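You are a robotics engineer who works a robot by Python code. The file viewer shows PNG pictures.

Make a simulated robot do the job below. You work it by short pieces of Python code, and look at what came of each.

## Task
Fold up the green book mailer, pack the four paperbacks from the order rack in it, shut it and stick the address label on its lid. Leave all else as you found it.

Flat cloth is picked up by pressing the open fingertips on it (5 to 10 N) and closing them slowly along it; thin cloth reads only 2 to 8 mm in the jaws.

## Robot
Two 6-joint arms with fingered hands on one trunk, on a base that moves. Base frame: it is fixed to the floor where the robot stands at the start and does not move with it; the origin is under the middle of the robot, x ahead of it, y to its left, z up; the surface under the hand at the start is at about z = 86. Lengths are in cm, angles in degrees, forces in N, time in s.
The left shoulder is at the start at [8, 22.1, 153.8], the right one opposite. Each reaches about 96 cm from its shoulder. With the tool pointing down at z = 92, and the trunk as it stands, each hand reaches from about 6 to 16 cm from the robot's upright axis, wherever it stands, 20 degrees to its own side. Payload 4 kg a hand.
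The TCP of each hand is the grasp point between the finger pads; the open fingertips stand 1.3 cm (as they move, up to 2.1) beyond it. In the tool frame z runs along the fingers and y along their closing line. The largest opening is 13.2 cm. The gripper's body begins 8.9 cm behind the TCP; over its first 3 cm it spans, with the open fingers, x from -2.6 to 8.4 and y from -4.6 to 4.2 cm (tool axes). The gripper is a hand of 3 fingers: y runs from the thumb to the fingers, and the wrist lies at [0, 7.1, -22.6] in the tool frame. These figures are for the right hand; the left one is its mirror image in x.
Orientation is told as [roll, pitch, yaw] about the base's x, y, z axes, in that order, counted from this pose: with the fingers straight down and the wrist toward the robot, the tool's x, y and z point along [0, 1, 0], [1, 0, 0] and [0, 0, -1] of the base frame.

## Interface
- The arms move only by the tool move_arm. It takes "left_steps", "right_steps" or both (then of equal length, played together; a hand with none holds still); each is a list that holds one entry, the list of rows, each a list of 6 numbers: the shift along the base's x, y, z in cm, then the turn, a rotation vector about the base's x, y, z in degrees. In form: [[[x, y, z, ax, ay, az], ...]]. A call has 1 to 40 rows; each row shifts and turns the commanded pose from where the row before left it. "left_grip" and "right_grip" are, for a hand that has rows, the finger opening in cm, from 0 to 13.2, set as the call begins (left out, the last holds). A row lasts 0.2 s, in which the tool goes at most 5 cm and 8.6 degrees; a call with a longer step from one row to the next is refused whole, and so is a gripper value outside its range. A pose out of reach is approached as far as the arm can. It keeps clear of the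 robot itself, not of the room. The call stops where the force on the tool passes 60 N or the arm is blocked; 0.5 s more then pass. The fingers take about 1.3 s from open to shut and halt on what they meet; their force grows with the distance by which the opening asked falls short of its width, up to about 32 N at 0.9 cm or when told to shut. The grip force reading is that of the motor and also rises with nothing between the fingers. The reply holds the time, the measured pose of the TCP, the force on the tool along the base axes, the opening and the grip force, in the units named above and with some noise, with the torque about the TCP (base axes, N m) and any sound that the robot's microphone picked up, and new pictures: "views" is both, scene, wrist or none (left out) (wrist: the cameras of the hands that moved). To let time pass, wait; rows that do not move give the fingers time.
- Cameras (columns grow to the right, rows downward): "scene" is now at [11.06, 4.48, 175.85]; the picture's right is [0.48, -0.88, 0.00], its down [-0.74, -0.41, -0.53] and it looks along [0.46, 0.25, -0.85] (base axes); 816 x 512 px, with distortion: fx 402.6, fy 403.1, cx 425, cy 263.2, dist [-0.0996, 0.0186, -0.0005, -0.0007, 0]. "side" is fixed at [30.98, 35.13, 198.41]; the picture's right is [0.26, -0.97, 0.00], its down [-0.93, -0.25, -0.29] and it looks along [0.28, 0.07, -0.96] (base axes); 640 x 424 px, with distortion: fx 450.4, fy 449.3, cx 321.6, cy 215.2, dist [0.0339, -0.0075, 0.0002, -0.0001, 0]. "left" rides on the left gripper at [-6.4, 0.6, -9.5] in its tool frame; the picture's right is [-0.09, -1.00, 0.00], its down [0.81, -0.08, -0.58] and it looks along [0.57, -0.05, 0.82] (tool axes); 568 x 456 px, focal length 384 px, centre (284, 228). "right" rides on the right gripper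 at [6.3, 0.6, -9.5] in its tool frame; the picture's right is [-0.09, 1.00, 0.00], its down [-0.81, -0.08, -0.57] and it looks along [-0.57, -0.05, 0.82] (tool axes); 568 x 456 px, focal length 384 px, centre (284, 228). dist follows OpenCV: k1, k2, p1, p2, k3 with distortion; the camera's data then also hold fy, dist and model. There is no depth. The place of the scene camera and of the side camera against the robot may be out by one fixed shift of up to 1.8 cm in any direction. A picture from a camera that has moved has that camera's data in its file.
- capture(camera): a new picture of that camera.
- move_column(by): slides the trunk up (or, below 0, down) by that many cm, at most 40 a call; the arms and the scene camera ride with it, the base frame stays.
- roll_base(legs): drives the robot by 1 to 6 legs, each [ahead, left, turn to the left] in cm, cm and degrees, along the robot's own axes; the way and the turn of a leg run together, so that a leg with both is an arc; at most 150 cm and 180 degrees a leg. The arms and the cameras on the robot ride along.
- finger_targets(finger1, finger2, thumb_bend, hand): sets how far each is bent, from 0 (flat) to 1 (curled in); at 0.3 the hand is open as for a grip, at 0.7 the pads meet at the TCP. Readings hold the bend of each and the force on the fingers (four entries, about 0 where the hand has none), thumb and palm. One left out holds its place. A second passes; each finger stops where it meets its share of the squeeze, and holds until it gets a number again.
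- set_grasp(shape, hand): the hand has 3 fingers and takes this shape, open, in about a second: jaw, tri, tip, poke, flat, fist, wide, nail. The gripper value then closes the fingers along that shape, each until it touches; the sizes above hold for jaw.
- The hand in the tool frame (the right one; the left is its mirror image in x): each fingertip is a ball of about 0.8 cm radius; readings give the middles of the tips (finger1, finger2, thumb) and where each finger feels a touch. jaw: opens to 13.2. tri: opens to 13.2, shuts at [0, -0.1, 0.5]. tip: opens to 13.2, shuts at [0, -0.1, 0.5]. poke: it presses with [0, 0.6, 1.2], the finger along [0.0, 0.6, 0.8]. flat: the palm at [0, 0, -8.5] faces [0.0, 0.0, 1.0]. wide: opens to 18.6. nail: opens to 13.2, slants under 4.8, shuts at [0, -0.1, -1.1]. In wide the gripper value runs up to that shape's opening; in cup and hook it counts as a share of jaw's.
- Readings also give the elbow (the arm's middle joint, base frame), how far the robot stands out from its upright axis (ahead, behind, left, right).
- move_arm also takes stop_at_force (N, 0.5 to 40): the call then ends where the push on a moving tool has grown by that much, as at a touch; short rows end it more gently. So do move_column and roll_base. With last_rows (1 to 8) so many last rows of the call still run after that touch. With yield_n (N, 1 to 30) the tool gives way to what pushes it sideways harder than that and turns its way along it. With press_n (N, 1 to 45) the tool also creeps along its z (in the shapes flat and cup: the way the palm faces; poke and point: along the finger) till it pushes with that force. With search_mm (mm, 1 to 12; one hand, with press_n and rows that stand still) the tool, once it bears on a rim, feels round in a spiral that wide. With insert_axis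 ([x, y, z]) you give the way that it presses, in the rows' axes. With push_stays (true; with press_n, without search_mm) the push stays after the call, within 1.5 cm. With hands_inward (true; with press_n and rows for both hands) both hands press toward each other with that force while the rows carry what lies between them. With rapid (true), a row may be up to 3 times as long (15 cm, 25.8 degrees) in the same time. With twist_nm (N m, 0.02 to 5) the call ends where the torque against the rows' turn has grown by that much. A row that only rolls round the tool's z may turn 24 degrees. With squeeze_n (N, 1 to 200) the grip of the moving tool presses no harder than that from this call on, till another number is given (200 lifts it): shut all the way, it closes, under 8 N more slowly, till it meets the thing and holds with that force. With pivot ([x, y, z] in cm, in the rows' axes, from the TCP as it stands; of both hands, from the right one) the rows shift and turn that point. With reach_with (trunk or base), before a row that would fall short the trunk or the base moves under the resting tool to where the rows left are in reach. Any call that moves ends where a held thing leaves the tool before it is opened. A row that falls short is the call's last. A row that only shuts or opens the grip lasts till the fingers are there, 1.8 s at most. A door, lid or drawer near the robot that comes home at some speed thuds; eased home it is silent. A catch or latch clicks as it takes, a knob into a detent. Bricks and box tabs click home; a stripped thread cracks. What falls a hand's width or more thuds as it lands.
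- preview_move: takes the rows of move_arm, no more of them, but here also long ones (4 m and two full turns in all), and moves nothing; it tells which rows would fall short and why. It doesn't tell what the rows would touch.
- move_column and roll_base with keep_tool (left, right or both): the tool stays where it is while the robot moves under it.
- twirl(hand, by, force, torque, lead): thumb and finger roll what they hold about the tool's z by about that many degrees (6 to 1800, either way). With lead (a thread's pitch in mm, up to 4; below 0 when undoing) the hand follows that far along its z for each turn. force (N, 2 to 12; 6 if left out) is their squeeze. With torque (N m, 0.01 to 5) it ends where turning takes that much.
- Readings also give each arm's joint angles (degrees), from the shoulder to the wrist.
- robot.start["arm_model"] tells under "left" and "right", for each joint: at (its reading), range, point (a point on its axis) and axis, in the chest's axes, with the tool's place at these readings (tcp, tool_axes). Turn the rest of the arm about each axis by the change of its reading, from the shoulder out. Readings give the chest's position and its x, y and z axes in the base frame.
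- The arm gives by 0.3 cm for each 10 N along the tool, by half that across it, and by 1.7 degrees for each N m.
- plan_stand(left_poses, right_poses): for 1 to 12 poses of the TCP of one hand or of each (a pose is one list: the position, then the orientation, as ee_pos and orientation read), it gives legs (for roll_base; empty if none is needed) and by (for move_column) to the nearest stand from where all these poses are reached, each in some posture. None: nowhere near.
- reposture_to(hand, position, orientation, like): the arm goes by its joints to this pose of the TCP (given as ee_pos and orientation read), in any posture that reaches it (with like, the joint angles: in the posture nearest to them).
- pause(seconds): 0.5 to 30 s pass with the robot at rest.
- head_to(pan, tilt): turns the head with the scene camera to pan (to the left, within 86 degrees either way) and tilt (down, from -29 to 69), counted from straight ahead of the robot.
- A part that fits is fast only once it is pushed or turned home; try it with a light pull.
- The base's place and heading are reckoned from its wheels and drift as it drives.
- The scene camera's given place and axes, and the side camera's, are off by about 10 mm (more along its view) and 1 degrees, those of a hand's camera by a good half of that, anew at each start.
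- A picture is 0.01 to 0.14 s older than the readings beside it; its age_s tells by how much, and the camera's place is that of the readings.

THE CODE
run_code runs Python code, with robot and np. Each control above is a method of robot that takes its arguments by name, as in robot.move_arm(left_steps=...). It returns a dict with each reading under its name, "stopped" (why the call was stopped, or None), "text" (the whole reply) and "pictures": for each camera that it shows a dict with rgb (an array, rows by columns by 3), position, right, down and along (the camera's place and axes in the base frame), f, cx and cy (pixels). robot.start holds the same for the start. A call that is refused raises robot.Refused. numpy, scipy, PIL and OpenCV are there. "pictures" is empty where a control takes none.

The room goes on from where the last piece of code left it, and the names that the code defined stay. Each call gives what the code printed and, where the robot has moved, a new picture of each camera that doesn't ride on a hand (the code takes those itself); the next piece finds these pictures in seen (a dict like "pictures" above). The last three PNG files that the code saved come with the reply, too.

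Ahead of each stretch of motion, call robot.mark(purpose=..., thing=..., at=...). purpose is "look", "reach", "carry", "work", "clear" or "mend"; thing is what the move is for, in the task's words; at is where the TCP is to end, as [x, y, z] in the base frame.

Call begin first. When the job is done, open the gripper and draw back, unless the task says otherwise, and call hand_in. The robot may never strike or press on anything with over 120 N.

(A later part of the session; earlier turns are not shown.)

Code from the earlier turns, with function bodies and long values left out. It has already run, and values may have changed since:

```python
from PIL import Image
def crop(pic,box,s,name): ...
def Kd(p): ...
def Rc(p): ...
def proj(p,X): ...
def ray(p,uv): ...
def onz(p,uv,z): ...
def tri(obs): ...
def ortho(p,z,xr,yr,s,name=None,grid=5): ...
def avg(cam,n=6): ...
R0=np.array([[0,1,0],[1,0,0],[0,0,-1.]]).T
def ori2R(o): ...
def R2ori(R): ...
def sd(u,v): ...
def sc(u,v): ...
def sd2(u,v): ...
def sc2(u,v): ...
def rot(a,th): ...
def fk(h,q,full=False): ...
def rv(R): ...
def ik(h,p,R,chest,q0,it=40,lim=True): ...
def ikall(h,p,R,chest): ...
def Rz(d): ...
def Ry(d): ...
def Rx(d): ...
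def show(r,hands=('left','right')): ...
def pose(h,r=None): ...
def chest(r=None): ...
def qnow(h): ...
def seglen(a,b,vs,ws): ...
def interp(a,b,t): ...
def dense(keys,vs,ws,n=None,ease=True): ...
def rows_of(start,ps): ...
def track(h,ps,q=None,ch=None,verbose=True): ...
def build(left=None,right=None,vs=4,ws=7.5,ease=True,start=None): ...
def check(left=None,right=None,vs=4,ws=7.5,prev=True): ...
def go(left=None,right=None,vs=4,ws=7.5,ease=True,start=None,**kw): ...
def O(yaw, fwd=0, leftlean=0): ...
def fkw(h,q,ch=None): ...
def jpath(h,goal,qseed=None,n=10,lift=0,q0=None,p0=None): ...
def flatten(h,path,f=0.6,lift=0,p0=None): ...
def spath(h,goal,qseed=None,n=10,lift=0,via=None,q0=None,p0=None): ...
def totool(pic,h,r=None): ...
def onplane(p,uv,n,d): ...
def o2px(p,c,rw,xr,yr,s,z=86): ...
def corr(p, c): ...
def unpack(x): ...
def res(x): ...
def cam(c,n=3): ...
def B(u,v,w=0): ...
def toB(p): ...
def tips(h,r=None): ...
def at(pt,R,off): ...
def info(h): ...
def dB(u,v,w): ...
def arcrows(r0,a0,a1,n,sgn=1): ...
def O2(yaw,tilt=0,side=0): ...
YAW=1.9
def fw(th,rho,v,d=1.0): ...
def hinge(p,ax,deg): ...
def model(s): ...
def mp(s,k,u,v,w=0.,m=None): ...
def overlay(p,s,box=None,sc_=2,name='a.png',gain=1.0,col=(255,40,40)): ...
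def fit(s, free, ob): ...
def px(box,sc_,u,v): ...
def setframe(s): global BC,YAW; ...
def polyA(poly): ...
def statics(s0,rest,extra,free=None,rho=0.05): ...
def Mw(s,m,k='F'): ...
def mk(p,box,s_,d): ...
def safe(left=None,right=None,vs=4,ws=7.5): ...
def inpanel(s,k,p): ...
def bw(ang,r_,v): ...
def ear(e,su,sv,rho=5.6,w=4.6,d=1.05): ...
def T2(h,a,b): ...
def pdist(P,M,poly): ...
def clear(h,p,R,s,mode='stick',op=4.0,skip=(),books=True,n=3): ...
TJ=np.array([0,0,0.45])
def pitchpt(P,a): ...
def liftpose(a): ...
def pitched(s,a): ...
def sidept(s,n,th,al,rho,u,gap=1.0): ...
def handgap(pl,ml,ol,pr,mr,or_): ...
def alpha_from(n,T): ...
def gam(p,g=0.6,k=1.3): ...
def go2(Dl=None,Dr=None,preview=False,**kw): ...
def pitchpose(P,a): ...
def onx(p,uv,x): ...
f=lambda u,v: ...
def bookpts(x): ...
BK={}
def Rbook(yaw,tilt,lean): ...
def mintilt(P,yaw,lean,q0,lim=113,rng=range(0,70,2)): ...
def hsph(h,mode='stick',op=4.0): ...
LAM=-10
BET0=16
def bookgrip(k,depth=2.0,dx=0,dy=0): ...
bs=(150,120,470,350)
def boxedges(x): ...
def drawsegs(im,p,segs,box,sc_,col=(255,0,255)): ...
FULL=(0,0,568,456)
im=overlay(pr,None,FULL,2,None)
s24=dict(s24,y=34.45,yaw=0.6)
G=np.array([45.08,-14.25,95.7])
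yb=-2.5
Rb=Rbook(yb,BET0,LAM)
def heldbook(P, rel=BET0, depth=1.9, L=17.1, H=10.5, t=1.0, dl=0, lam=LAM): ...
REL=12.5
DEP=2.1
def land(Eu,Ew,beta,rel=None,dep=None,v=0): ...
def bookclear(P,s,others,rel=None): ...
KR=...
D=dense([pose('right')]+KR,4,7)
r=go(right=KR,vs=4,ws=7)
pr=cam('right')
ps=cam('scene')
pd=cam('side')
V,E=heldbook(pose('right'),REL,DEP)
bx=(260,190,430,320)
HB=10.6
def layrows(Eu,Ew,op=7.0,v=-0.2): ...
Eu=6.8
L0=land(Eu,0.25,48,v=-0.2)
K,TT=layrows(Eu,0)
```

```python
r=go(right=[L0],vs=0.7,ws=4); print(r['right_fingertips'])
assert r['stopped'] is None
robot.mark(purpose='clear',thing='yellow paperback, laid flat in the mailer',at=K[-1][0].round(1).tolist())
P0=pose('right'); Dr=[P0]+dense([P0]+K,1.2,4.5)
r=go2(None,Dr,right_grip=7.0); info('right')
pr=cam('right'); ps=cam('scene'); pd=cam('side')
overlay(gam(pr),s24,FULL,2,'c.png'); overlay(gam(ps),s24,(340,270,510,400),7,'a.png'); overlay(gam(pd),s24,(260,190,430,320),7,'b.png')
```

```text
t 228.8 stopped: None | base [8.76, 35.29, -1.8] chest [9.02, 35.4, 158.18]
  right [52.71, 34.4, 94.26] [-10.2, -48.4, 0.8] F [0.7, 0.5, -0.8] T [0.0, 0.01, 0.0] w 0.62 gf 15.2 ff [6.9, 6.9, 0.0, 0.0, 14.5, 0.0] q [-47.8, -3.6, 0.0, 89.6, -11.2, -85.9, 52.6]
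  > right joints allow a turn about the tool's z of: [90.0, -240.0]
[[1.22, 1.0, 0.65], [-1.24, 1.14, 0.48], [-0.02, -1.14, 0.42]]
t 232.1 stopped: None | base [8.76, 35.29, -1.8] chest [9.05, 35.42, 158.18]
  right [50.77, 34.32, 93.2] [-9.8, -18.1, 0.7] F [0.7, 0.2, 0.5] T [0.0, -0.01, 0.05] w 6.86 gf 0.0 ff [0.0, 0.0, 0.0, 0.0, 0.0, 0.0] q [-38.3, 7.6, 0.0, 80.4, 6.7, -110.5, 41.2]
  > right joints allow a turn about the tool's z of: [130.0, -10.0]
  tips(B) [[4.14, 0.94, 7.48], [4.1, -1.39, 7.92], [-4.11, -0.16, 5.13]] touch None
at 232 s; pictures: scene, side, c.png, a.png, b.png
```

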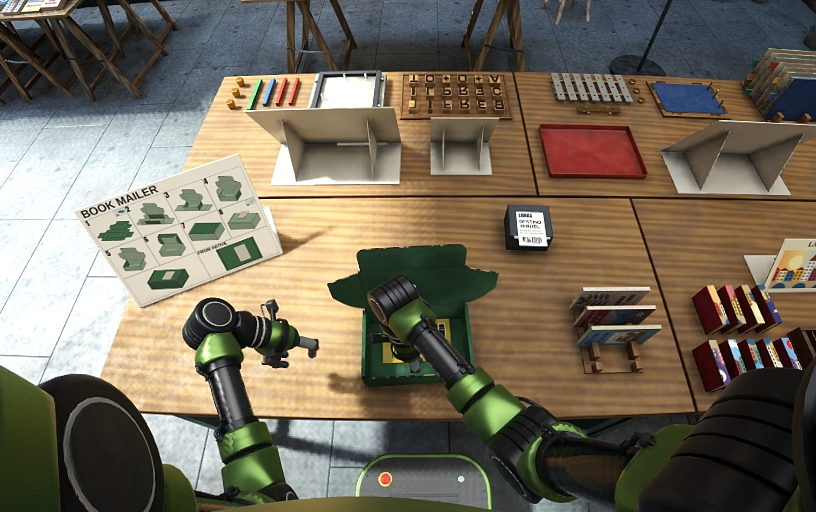

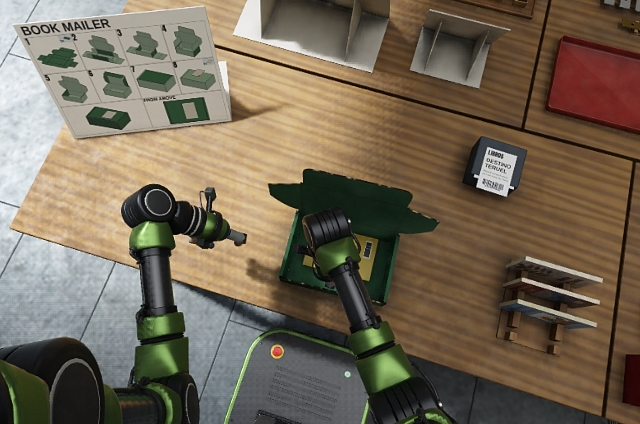

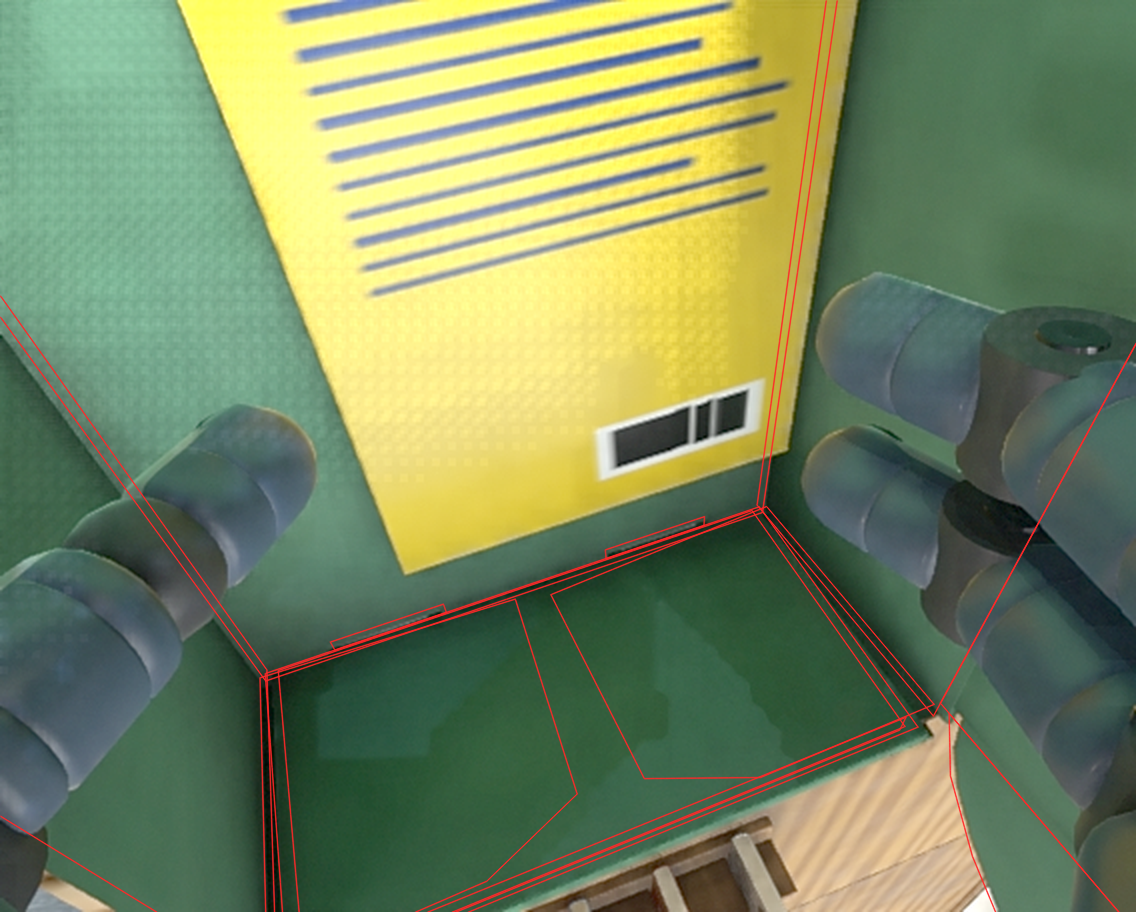

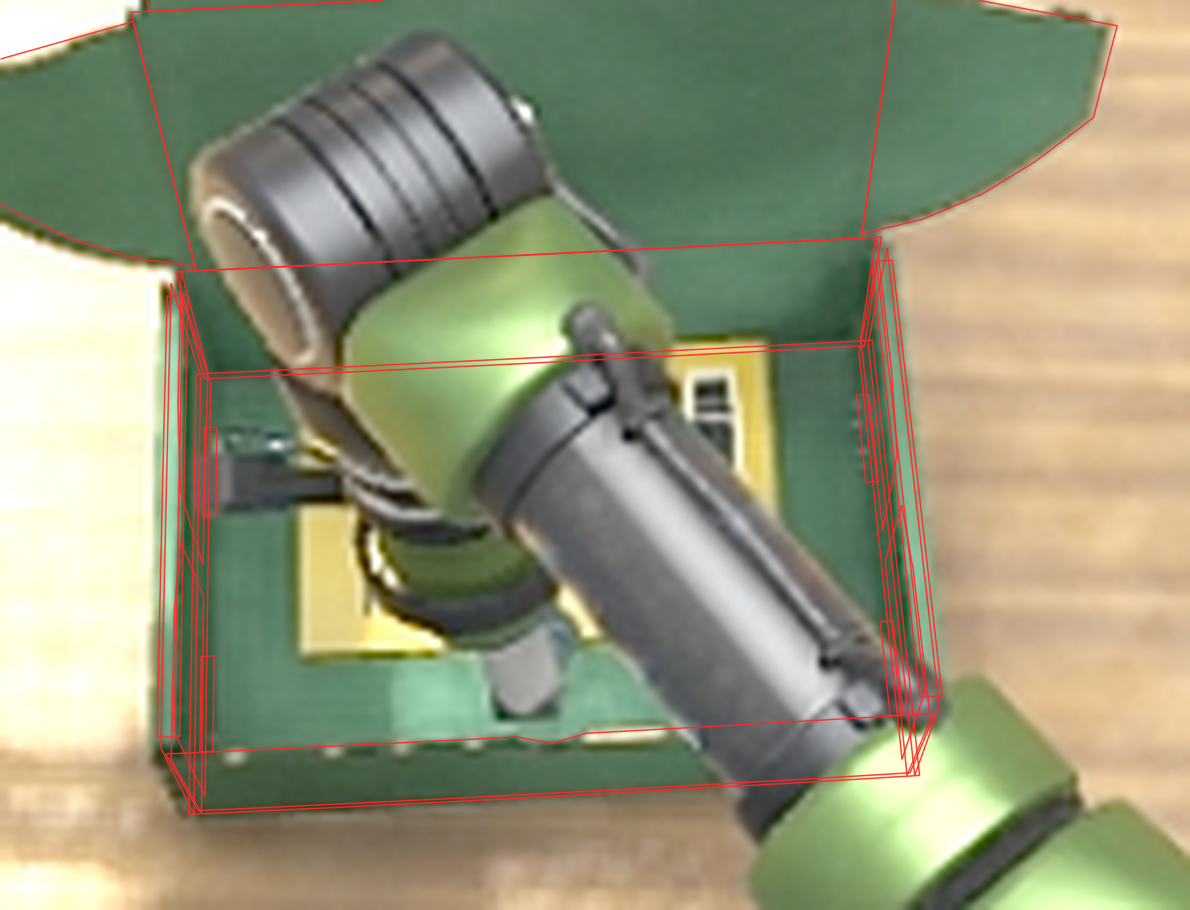

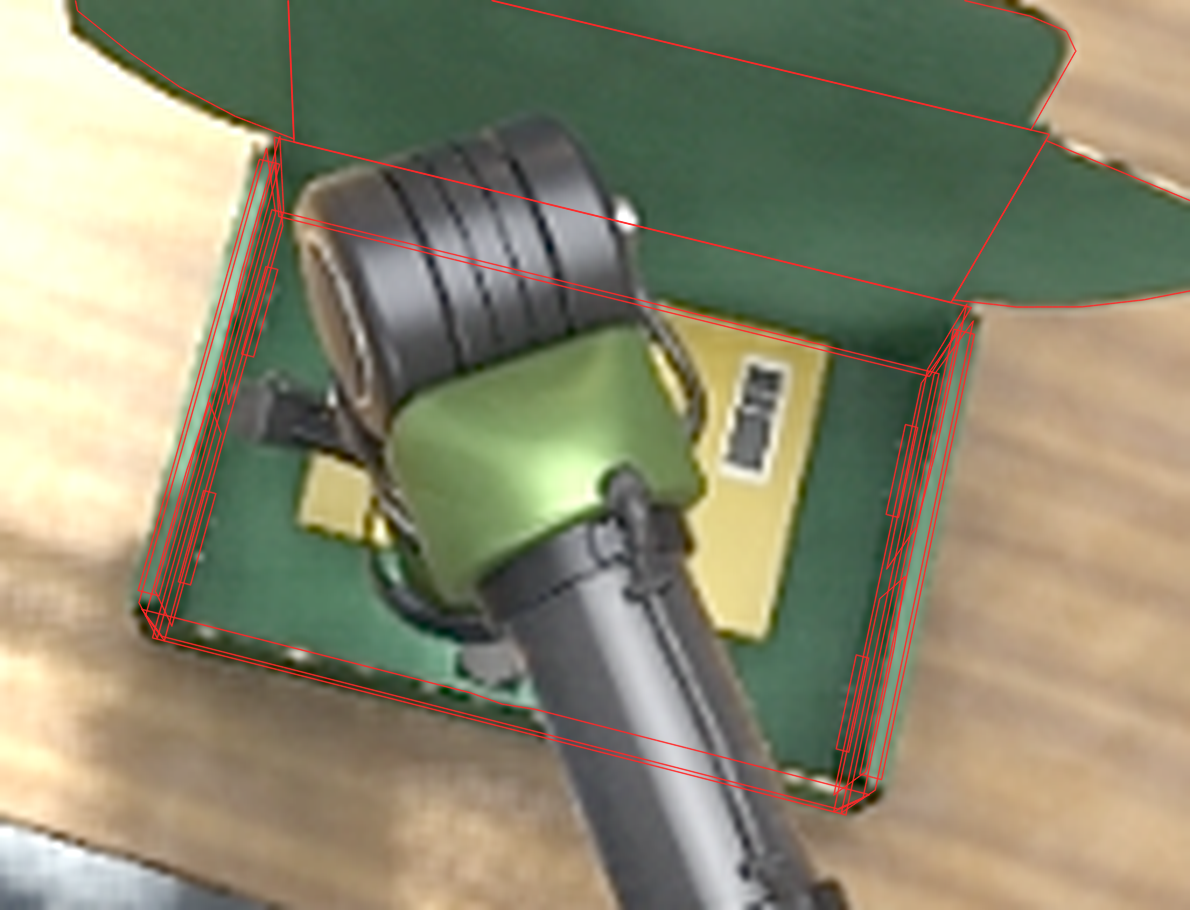

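```python
print(toB(onz(pr,px(FULL,2,405,573),87.3)[0]).round(2),toB(onz(pr,px(FULL,2,790,451),87.3)[0]).round(2))
s24=dict(s24,x=51.0); setframe(s24)
def goto_book(k,others,depth=1.95):
    cx,cy,zt,yaw=BK[k][:4]; G=np.array([cx+0.05,cy-0.25,97.65-depth+ (zt-97.45)*0.7])
    t0=23 if k!='pale' else 22
    pre=at(G+[-0.6,0,4.7],Rbook(yaw,t0,LAM),TJ)
    P0=pose('right'); c=toB(P0[0])
    KR=[(B(c[0]+0.3,-3,c[2]+4.5 if c[2]<9 else 13),Rbook(YAW,28,LAM)),(B(-0.5,-11,14),Rbook(YAW,32,LAM)),(np.array([0.6*cx+0.4*50-0.5,3,102.3]),Rbook(-2,30,LAM)),pre]
    D=dense([P0]+KR,4.5,8)
    cl=[clear('right',*P,s24,'jaw',7 if i<3 else 3.4,n=1)[0] for i,P in enumerate(D)]; print(cl)
    assert min(c[1] for c in cl)>0.6
    safe(right=KR,vs=4.5,ws=8)
    robot.mark(purpose='reach',thing=k+' paperback',at=at(G,Rbook(yaw,BET0,LAM),TJ)[0].round(1).tolist())
    return G,yaw,KR
G,yb,KR=goto_book('teal',())
r=go(right=KR,vs=4.5,ws=8,right_grip=3.2)
pr=cam('right'); im=overlay(pr,None,FULL,2,None)
for k in ('teal','red','pale'): drawsegs(im,pr,boxedges(BK[k]),FULL,2)
Image.fromarray(im).save('c.png')
ps=cam('scene'); pd=cam('side')
overlay(gam(ps),s24,(340,270,510,400),7,'a.png'); overlay(gam(pd),s24,(260,190,430,320),7,'b.png')
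```

```text
[-3.2  -8.62  1.  ] [ 8.09 -8.75  1.  ]
[('F:thumb', 1.3), ('F:thumb', 2.7), ('F:thumb', 3.4), ('bR:thumb', 3.4), ('bR:thumb', 5.3), ('wR:fing', 6.6), ('wR:fing', 8.3), ('books:fing', 9.8), ('books:thumb', 5.9), ('books:thumb', 2.1), ('books:thumb', 1.1), ('books:thumb', 0.8), ('books:thumb', 0.6)]
Traceback (most recent call last):
  File "code118", line 15, in <module>
    G,yb,KR=goto_book('teal',())
            ~~~~~~~~~^^^^^^^^^^^
  File "code118", line 11, in goto_book
    assert min(c[1] for c in cl)>0.6
           ^^^^^^^^^^^^^^^^^^^^^^^^^
AssertionError
at 232 s; pictures: none, as the robot has not moved
```

```python
HB=11.1
def goto_book(k,depth=1.95):
    cx,cy,zt,yaw=BK[k][:4]; G=np.array([cx+0.05,cy+0.0,97.7-depth+(zt-97.45)*0.6])
    pre=at(G+[-0.6,0,5.0],Rbook(yaw,24,LAM),TJ)
    P0=pose('right'); c=toB(P0[0])
    KR=[(B(c[0]+0.3,-3,c[2]+4.5 if c[2]<9 else 13),Rbook(YAW,28,LAM)),(B(-0.5,-11,14),Rbook(YAW,32,LAM)),(np.array([0.6*cx+0.4*50-0.5,3,102.4]),Rbook(-2,30,LAM)),pre]
    D=dense([P0]+KR,4.5,8)
    cl=[clear('right',*P,s24,'jaw',7 if i<3 else 3.4,n=1)[0] for i,P in enumerate(D)]; print(cl)
    assert min(c[1] for c in cl)>0.6
    safe(right=KR,vs=4.5,ws=8)
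    robot.mark(purpose='reach',thing=k+' paperback',at=at(G,Rbook(yaw,BET0,LAM),TJ)[0].round(1).tolist())
    return G,yaw,KR
G,yb,KR=goto_book('teal')
r=go(right=KR,vs=4.5,ws=8,right_grip=3.2)
pr=cam('right'); im=overlay(pr,None,FULL,2,None)
for k in ('teal','red','pale'): drawsegs(im,pr,boxedges(BK[k]),FULL,2)
Image.fromarray(im).save('c.png')
ps=cam('scene'); pd=cam('side')
overlay(gam(ps),s24,(340,270,510,400),7,'a.png'); overlay(gam(pd),s24,(260,190,430,320),7,'b.png')
```

```text
[('F:thumb', 1.3), ('F:thumb', 2.7), ('F:thumb', 3.4), ('bR:thumb', 3.4), ('bR:thumb', 5.2), ('wR:fing', 6.5), ('wR:fing', 8.2), ('books:fing', 9.9), ('books:thumb', 6.1), ('books:thumb', 2.4), ('books:thumb', 1.3), ('books:thumb', 1.1), ('books:thumb', 0.9)]
right n 13 maxerr 0.00 bad [] min [ -38.  -14.   87.  -17. -113.  -33.] max [  34.    5.  117.    5. -111.   41.] end [  34.    1.  101.  -17. -111.  -33.] step 11.0
t 235.7 stopped: None | base [8.76, 35.29, -1.8] chest [8.95, 35.19, 158.21]
  right [49.28, -14.15, 101.19] [-10.2, -24.0, -2.7] F [0.1, -0.1, 0.1] T [-0.03, 0.04, -0.05] w 3.19 gf 0.0 ff [0.1, 0.0, 0.1, 0.0, 0.0, 0.1] q [34.4, 0.7, 0.0, 101.7, -16.7, -110.9, -33.3]
  > right joints allow a turn about the tool's z of: [10.0, -130.0]
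at 236 s; pictures: scene, side, c.png, a.png, b.png
```

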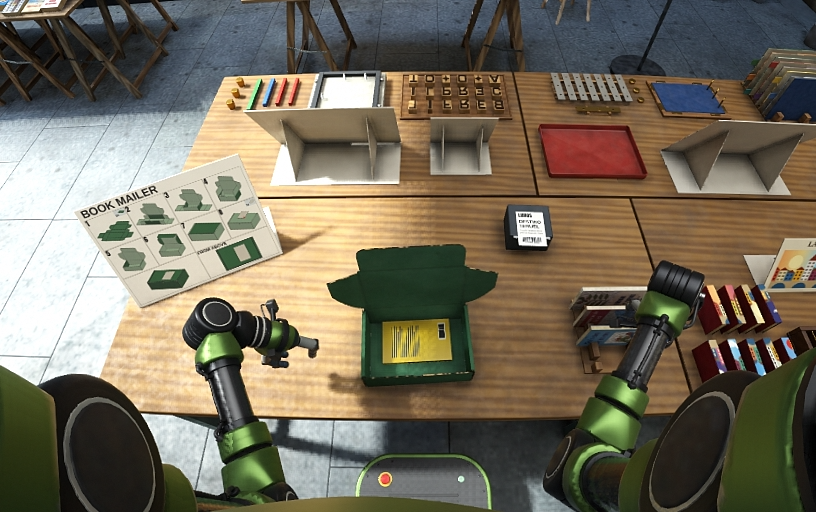

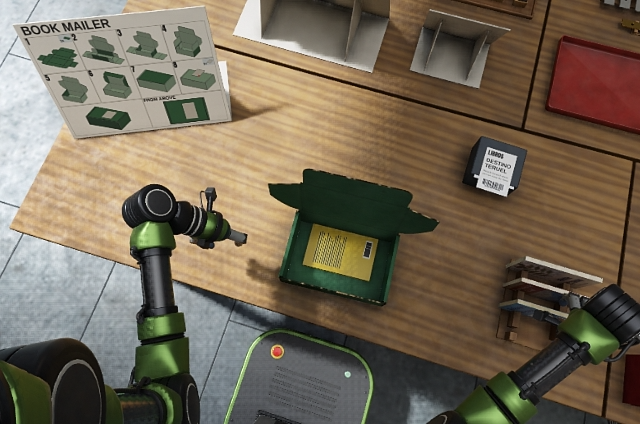

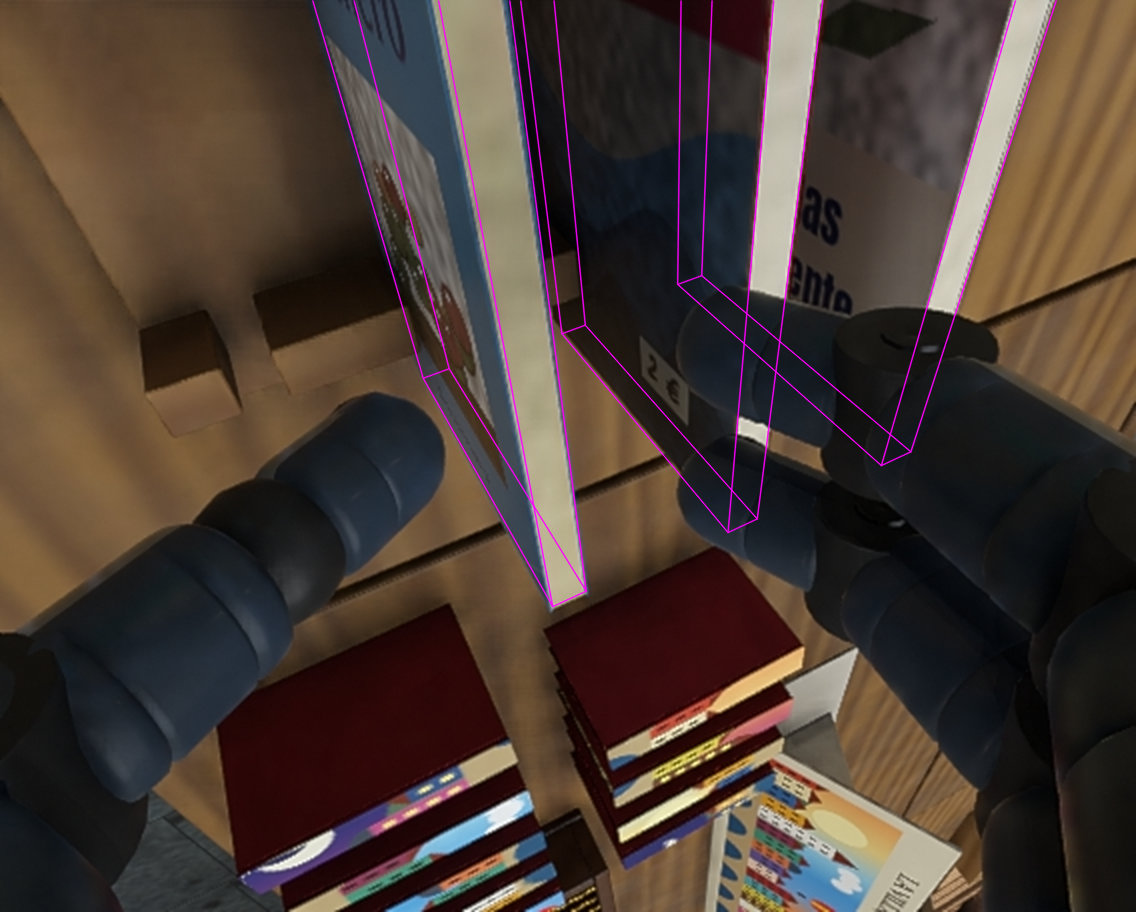

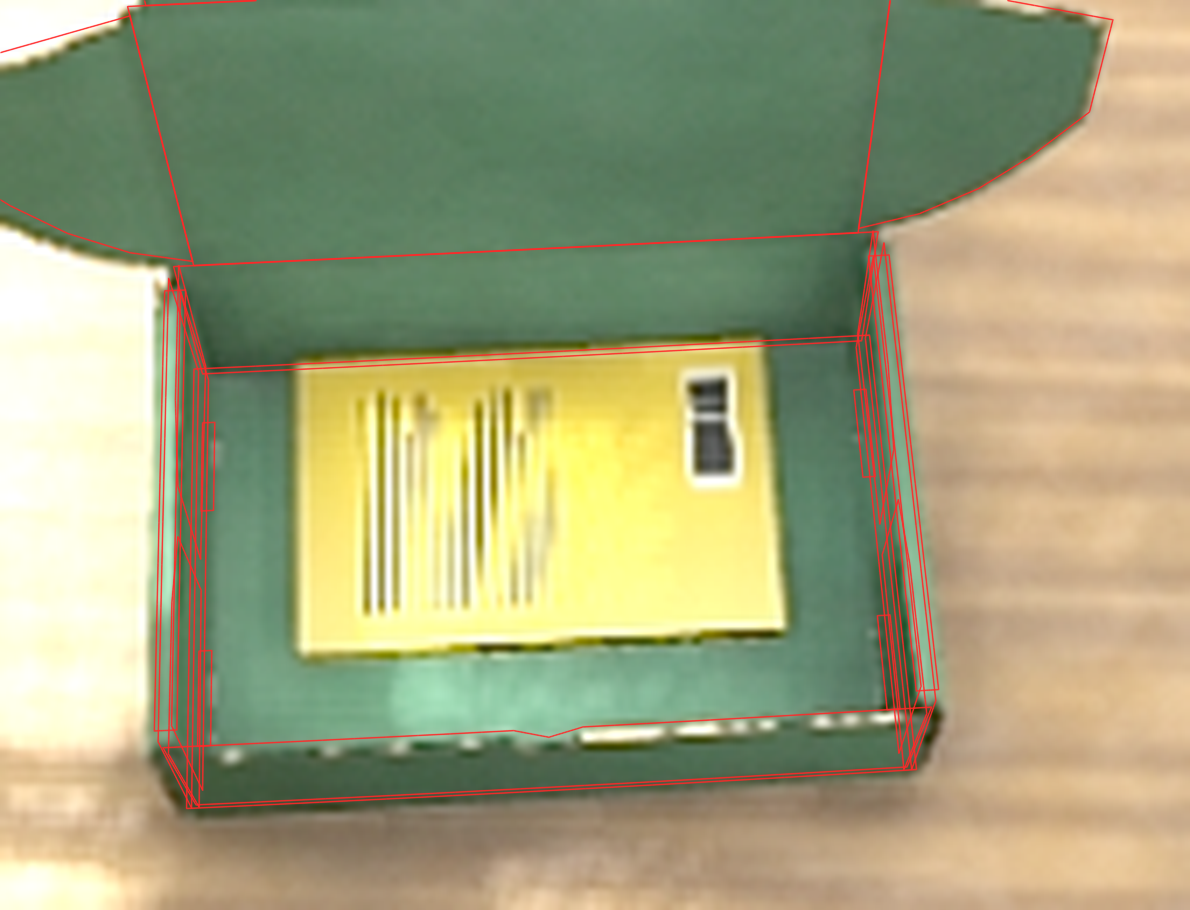

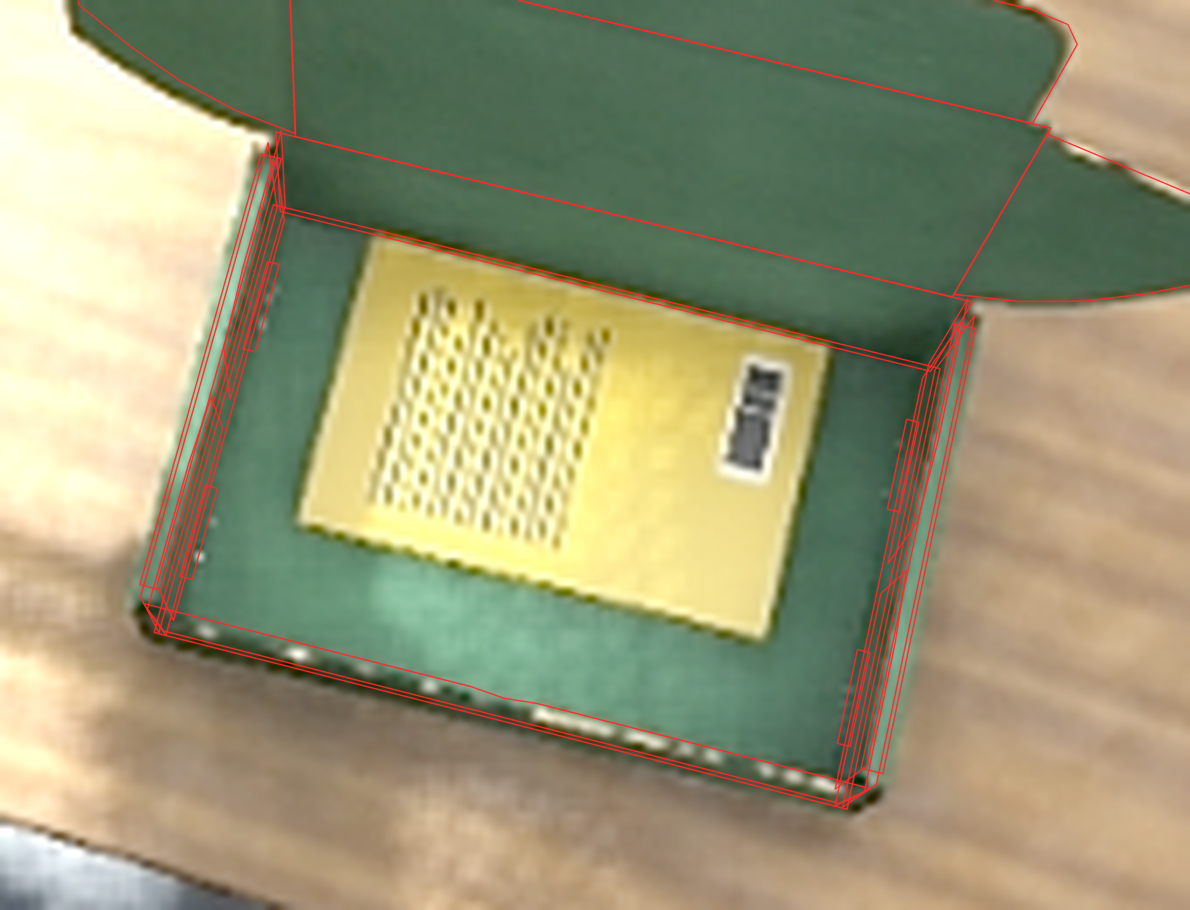

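```python
import inspect
robot.mark(purpose='reach',thing='teal paperback',at=at(G,Rbook(yb,BET0,LAM),TJ)[0].round(1).tolist())
r=go(right=[at(G,Rbook(yb,BET0,LAM),TJ)],vs=2,ws=4)
r=robot.move_arm(right_steps=[[[0]*6]],right_grip=0,squeeze_n=15); show(r,('right',)); info('right')
w=r['right_gripper_width'] if 'right_gripper_width' in r else None
print([k for k in r.keys()])
```

```text
t 237.0 stopped: None | base [8.76, 35.29, -1.8] chest [8.97, 35.19, 158.21]
  right [49.84, -14.12, 96.27] [-10.2, -15.7, -2.5] F [-0.1, -0.2, 1.5] T [0.02, -0.02, 0.04] w 3.19 gf 0.1 ff [0.1, 0.0, 0.1, 0.0, 0.0, 0.1] q [31.3, 5.7, 0.0, 88.0, -20.5, -110.0, -30.3]
  > right joints allow a turn about the tool's z of: [210.0, -140.0]
t 238.6 stopped: None | base [8.76, 35.29, -1.8] chest [8.98, 35.17, 158.21]
  right [49.84, -14.13, 96.22] [-10.2, -15.7, -2.5] F [0.1, 0.2, -0.4] T [-0.01, 0.0, 0.0] w 0.76 gf 15.3 ff [6.5, 6.5, 0.0, 0.0, 13.4, 0.0] q [31.3, 5.7, 0.0, 87.9, -20.5, -110.0, -30.3]
  > right joints allow a turn about the tool's z of: [210.0, -140.0]
  tips(B) [[-0.55, -47.56, 9.51], [-0.65, -49.88, 9.95], [-2.76, -48.57, 9.29]] touch [[1.09, 0.34, 0.4], [-1.22, 0.53, 0.36], [0.0, -0.57, 0.53]]
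['stopped', 'text', 'clock', 'left_ee_pos', 'left_orientation', 'left_contact_force', 'left_mean force', 'left_wrist_torque', 'left_width', 'left_finger_force', 'left_shape', 'left_bend', 'left_finger forces', 'left_fingertips', 'left_joint angles', 'left_elbow', 'right_ee_pos', 'right_orientation', 'right_contact_force', 'right_mean force', 'right_wrist_torque', 'right_width', 'right_finger_force', 'right_shape', 'right_bend', 'right_finger forces', 'right_fingertips', 'right_touch', 'right_joint angles', 'right_elbow', "right joints allow a turn about the tool's z of", 'trunk travel left (down, up)', 'robot x, y, heading', 'stands out', 'chest position', 'chest axes', 'head pan, tilt', 'pictures']
at 239 s; pictures: scene, side
```

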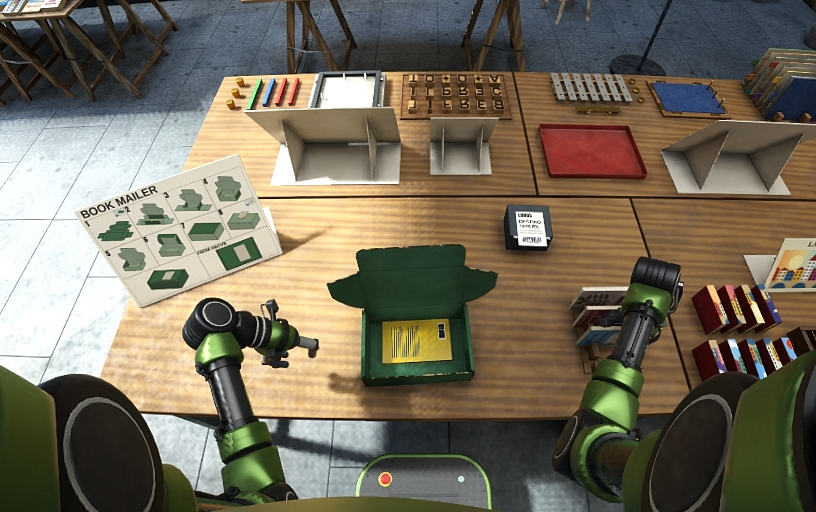

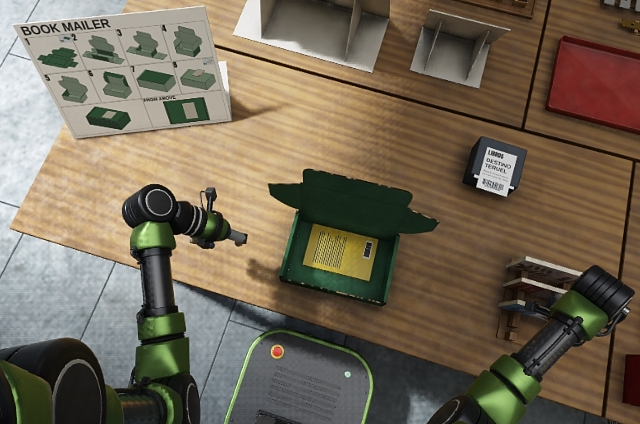

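```python
s24['x']=50.9; setframe(s24)
Ew=1.0
robot.mark(purpose='carry',thing='teal paperback',at=land(6.9,Ew+0.2,48,v=-0.2)[0].round(1).tolist())
KL=[at(G+[0,0,2.2],Rbook(yb,17.5,LAM),TJ),at(G+[-0.7,0,5.0],Rbook(yb,24,LAM),TJ)]
for P in dense([pose('right')]+KL,1.6,7.5): print(bookclear(P,s24,['red','pale']),end=' ')
print()
r=go(right=KL,vs=1.6,views='wrist'); info('right')
Image.fromarray(r['pictures']['right']['rgb']).save('a.png')
KC=[(np.array([46.8,-5,102.9]),Rbook(-2,31,LAM)),(np.array([46.5,8,103.9]),Rbook(-1,41,LAM)),land(6.0,10.1,46,v=-5),land(6.5,7.2,47,v=-0.5),land(6.8,3.0,48,v=-0.2)]
D=dense([pose('right')]+KC,4,7.5)
for P in D: print(P[0].round(1),bookclear(P,s24,['red','pale']),clear('right',*P,s24,'jaw',0.8,n=1,books=False))
safe(right=KC,vs=4)
```

```text
('red', 3.4) ('red', 3.2) ('red', 3.0) ('red', 2.9) ('red', 2.9) 
t 240.1 stopped: None | base [8.76, 35.29, -1.8] chest [8.95, 35.19, 158.21]
  right [49.26, -14.39, 101.26] [-9.7, -23.9, -2.7] F [-1.1, 0.0, -2.3] T [0.02, 0.02, 0.01] w 0.75 gf 14.6 ff [7.1, 6.2, 0.1, 0.0, 13.5, 0.1] q [34.9, 1.1, 0.0, 101.5, -16.5, -111.3, -34.1]
  > right joints allow a turn about the tool's z of: [10.0, -130.0]
  tips(B) [[-0.88, -47.76, 14.74], [-1.15, -50.13, 15.14], [-3.14, -48.83, 14.18]] touch [[1.11, 0.39, 0.37], [-1.2, 0.44, 0.31], [0.02, -0.64, 0.44]]
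[ 48.8 -12.5 101.6] ('red', 3.2) [('table:thumb', 13.8)]
[ 47.8  -8.8 102.2] ('red', 3.9) [('table:thumb', 14.4)]
[ 46.8  -5.  102.9] ('red', 4.6) [('table:thumb', 15.0)]
[ 46.7  -1.1 103.2] ('red', 4.4) [('table:thumb', 15.3)]
[ 46.6   2.8 103.5] ('red', 4.2) [('table:thumb', 15.6)]
[ 46.5   6.7 103.8] ('red', 5.4) [('wR:fing', 13.6)]
[ 47.1  10.5 104. ] ('oR', 3.3) [('wR:fing', 11.5)]
[ 48.1  14.3 104.1] ('bR', 1.7) [('wR:fing', 9.9)]
[ 49.1  18.1 104.2] ('bR', 1.9) [('bR:thumb', 8.3)]
[ 50.1  21.9 104.3] ('bR', 2.1) [('bR:thumb', 7.7)]
[ 51.1  25.7 104.4] ('bR', 2.2) [('lid:fing', 7.0)]
[ 52.1  29.5 104.5] ('lid', 2.3) [('lid:fing', 6.0)]
[ 52.3  32.7 102.4] ('iR', 1.4) [('lid:fing', 5.6)]
[52.5 34.2 99.2] ('B', 1.3) [('F:thumb', 4.8)]
[52.6 34.3 97.2] ('B', 1.0) [('F:thumb', 3.4)]
right n 15 maxerr 0.00 bad [] min [ -48.  -25.   94.  -16. -111.  -32.] max [ 33.  -2. 126.  -8. -91.  52.] end [-48.  -4.  94. -11. -91.  52.] step 10.0
at 240 s; pictures: scene, side, a.png
```

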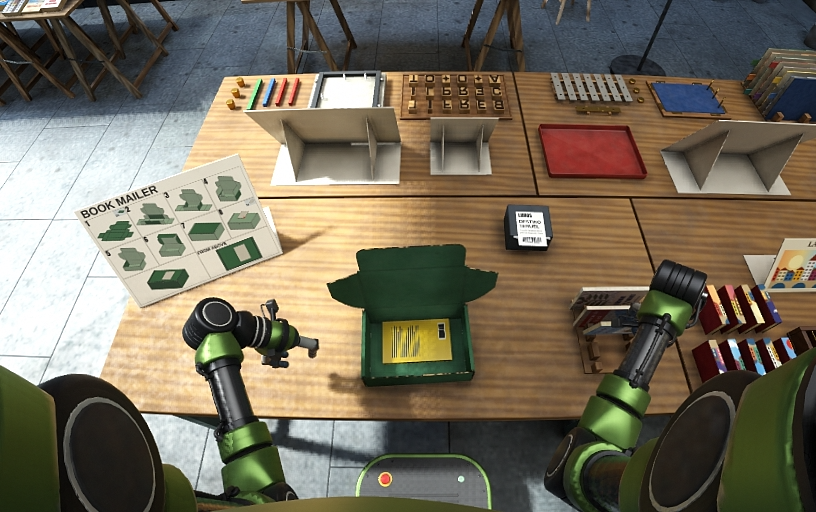

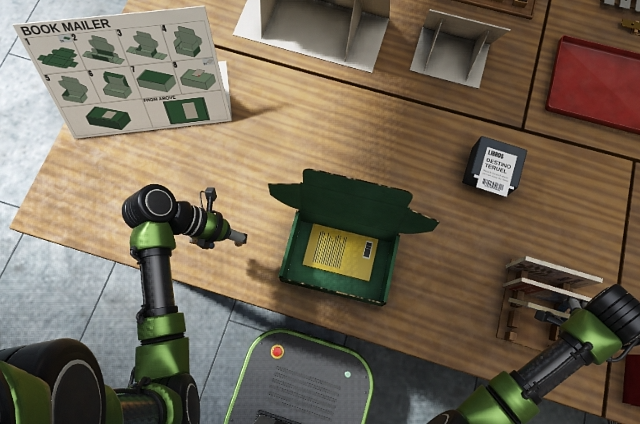

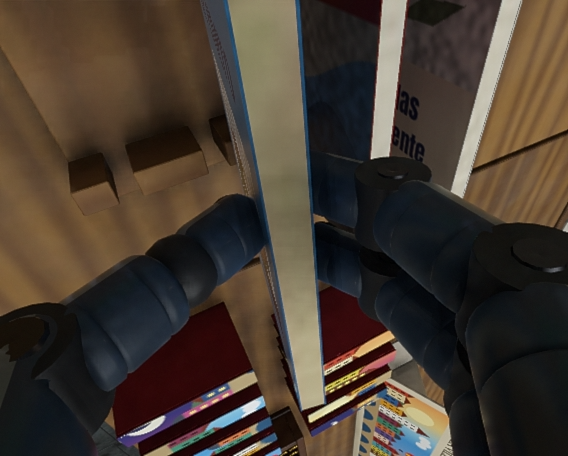

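```python
p=cam('right',2)
V,E=heldbook(pose('right'),REL,DEP)
try:
    drawsegs(p,E,FULL,2,'a.png')
except Exception as e: print(e)
```

```text
cannot unpack non-iterable int object
at 240 s; pictures: none, as the robot has not moved
```

```python
def bookview(name='a.png',rel=None,dep=None):
    p=cam('right',2)
    V,E=heldbook(pose('right'),REL if rel is None else rel,DEP if dep is None else dep)
    im=overlay(p,None,FULL,1.6,None,1.4); im=drawsegs(im,p,E,np.array(FULL),1.6); Image.fromarray(im).save(name)
bookview()
```

```text
at 240 s; pictures: a.png
```

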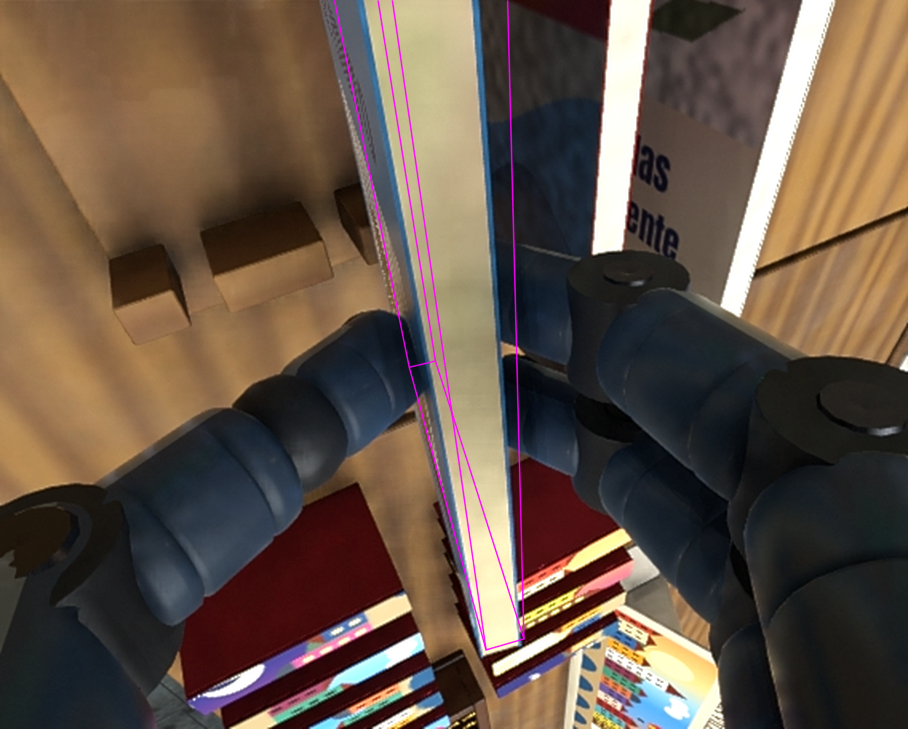

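```python
KC=[(np.array([46.8,-5,102.9]),Rbook(-2,31,LAM)),(np.array([46.5,8,104.1]),Rbook(-1,41,LAM)),land(5.9,10.3,46,v=-5),land(6.4,7.2,47,v=-0.5),land(6.8,2.2,48,v=-0.2)]
safe(right=KC,vs=4)
r=go(right=KC,vs=4); info('right')
p=cam('side',2); V,E=heldbook(pose('right'),REL,DEP,H=HB)
im=overlay(p,s24,bs,3.2,None,1.5); im=drawsegs(im,p,E,np.array(bs),3.2); Image.fromarray(im).save('b.png')
bookview()
```

```text
right n 15 maxerr 0.01 bad [] min [ -48.  -25.   93.  -16. -111.  -32.] max [ 33.  -2. 126.  -8. -90.  52.] end [-48.  -3.  93. -11. -90.  52.] step 10.0
t 243.7 stopped: None | base [8.76, 35.29, -1.8] chest [8.88, 35.42, 158.21]
  right [52.68, 34.64, 96.28] [-10.0, -47.9, 0.7] F [-0.1, 0.2, -1.0] T [-0.04, 0.01, 0.01] w 0.7 gf 14.9 ff [6.6, 6.1, 0.0, 0.0, 13.5, 0.0] q [-47.9, -3.8, 0.0, 93.4, -10.7, -89.7, 52.0]
  > right joints allow a turn about the tool's z of: [100.0, -240.0]
  tips(B) [[2.84, 1.23, 10.17], [2.69, -1.08, 10.59], [1.2, 0.1, 8.86]] touch [[1.1, 0.44, 0.37], [-1.15, 0.54, 0.41], [-0.05, -0.57, 0.38]]
at 244 s; pictures: scene, side, b.png, a.png
```

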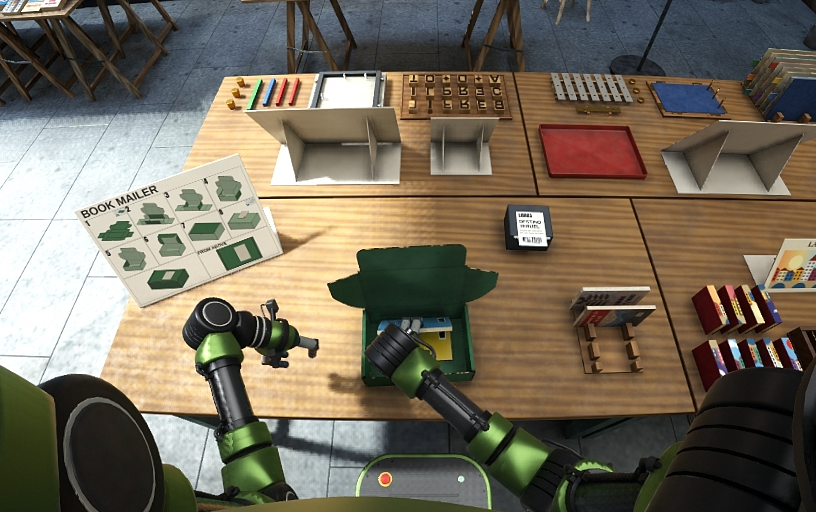

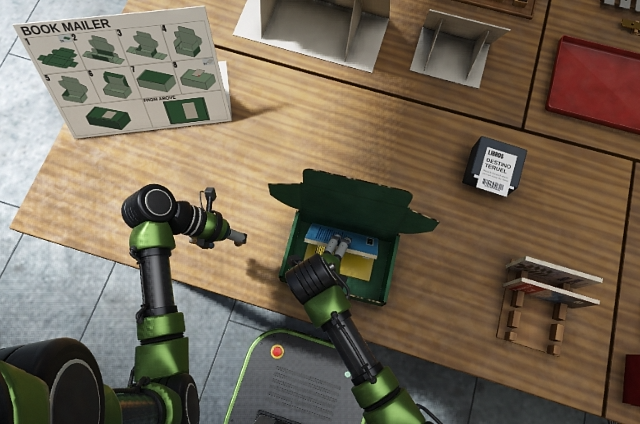

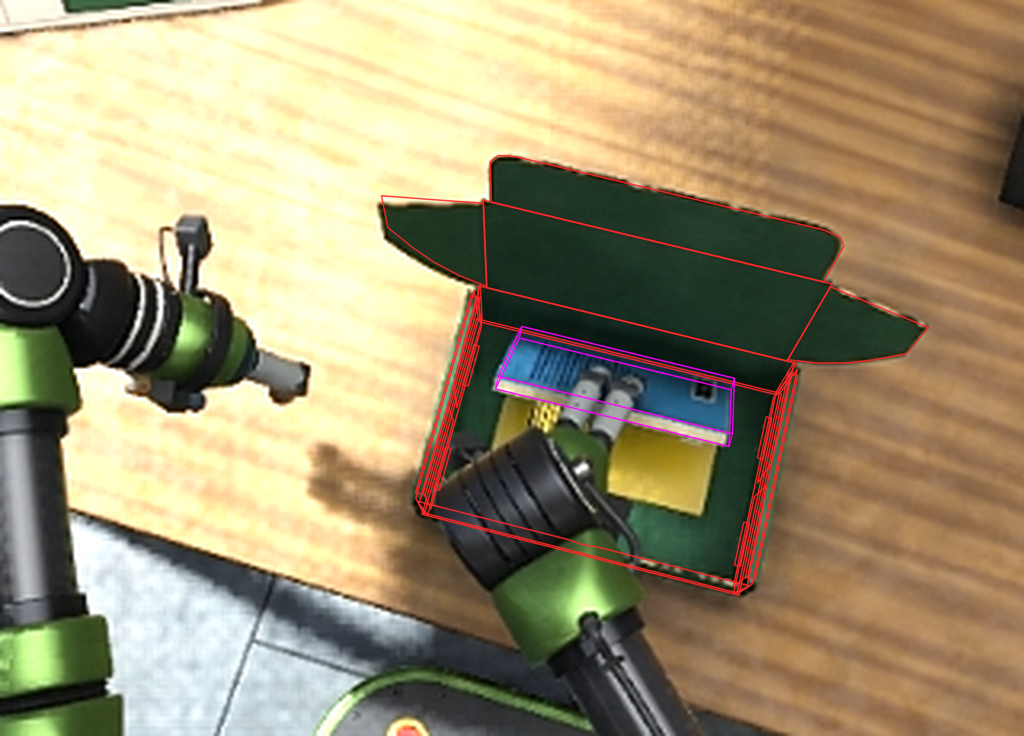

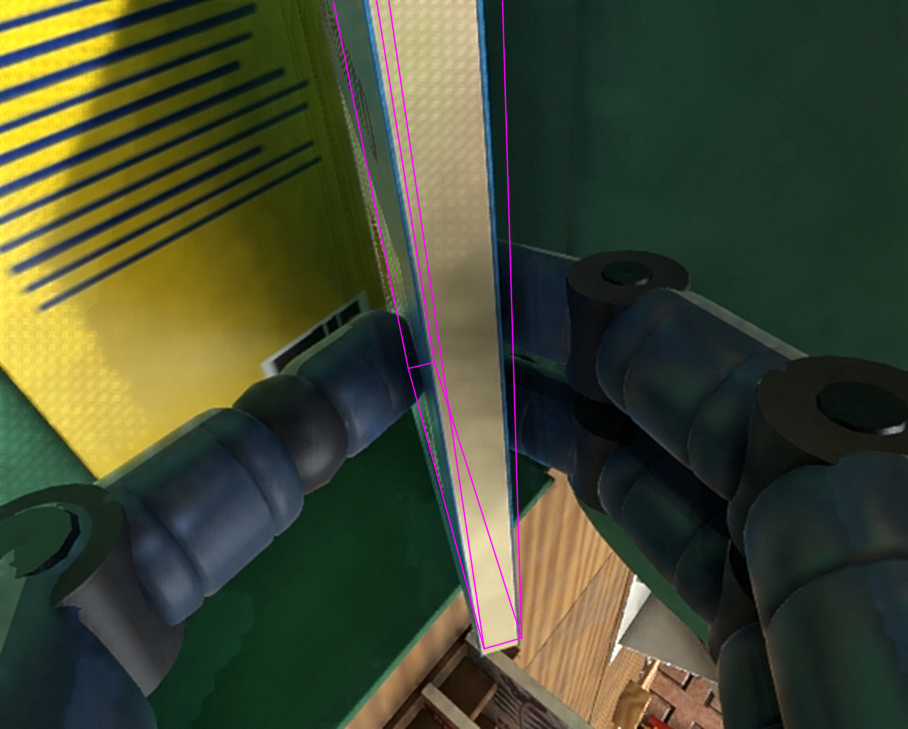

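```python
Eu,Ew=6.9,1.0
PL=land(Eu,Ew+0.15,48,v=-0.2)
K,TT=layrows(Eu,Ew)
D=dense([PL]+K,1.2,4.5)
for i,P in enumerate(D): print(toB(P[0]).round(1),clear('right',*P,s24,'jaw',min(7,0.7+i*1.5),n=2,books=False))
track('right',[PL]+D)
```

```text
[ 1.8 -0.1  8.9] [('F:thumb', 2.6), ('lid:fing', 4.7)]
[ 1.9 -0.1  8.6] [('F:thumb', 2.6), ('lid:fing', 4.1)]
[ 1.8 -0.1  8.3] [('F:thumb', 2.3), ('lid:fing', 3.4)]
[ 1.5 -0.1  8. ] [('F:thumb', 1.8), ('lid:fing', 3.0)]
[ 1.1 -0.1  7.6] [('F:thumb', 1.5), ('lid:fing', 2.6)]
[ 0.8 -0.1  7.3] [('F:thumb', 1.4), ('lid:fing', 2.6)]
[ 0.4 -0.1  7.4] [('F:thumb', 1.4), ('lid:fing', 2.7)]
[ 0.  -0.1  7.9] [('F:thumb', 1.4), ('lid:fing', 3.0)]
right n 9 maxerr 0.01 bad [] min [ -47.   -3.   81.  -11. -112.   41.] max [-38.   8.  91.   7. -88.  52.] end [ -38.    8.   81.    7. -112.   41.] step 4.0
at 244 s; pictures: none, as the robot has not moved
```

```python
r=go(right=[PL],vs=1.2); 
P0=pose('right')
robot.mark(purpose='clear',thing='teal paperback',at=K[-1][0].round(1).tolist())
r=go2(None,[P0]+dense([P0]+K,1.2,4.5),right_grip=7.0,views='wrist'); info('right')
p=cam('side',2); overlay(p,s24,bs,3.2,'b.png',1.5)
Image.fromarray(r['pictures']['right']['rgb']).save('a.png')
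```

```text
t 245.0 stopped: None | base [8.76, 35.29, -1.8] chest [8.88, 35.43, 158.21]
  right [52.68, 34.28, 95.3] [-9.9, -48.2, 0.8] F [0.6, 0.3, -0.3] T [0.01, 0.04, 0.01] w 0.7 gf 14.6 ff [6.7, 6.2, 0.0, 0.1, 13.6, 0.0] q [-47.7, -4.0, 0.0, 91.9, -11.0, -87.8, 52.1]
  > right joints allow a turn about the tool's z of: [90.0, -240.0]
t 248.4 stopped: None | base [8.76, 35.29, -1.8] chest [8.89, 35.43, 158.21]
  right [50.77, 34.08, 94.45] [-10.1, -17.9, 0.7] F [-0.2, -0.9, -0.1] T [0.03, 0.0, -0.01] w 6.99 gf 0.1 ff [0.0, 0.0, 0.1, 0.1, 0.0, 0.1] q [-38.2, 7.3, 0.0, 82.8, 6.9, -112.8, 41.7]
  > right joints allow a turn about the tool's z of: [130.0, 0.0]
  tips(B) [[4.13, 0.66, 8.84], [3.89, -1.64, 9.19], [-4.31, -0.37, 6.35]] touch None
at 248 s; pictures: scene, side, b.png, a.png
```

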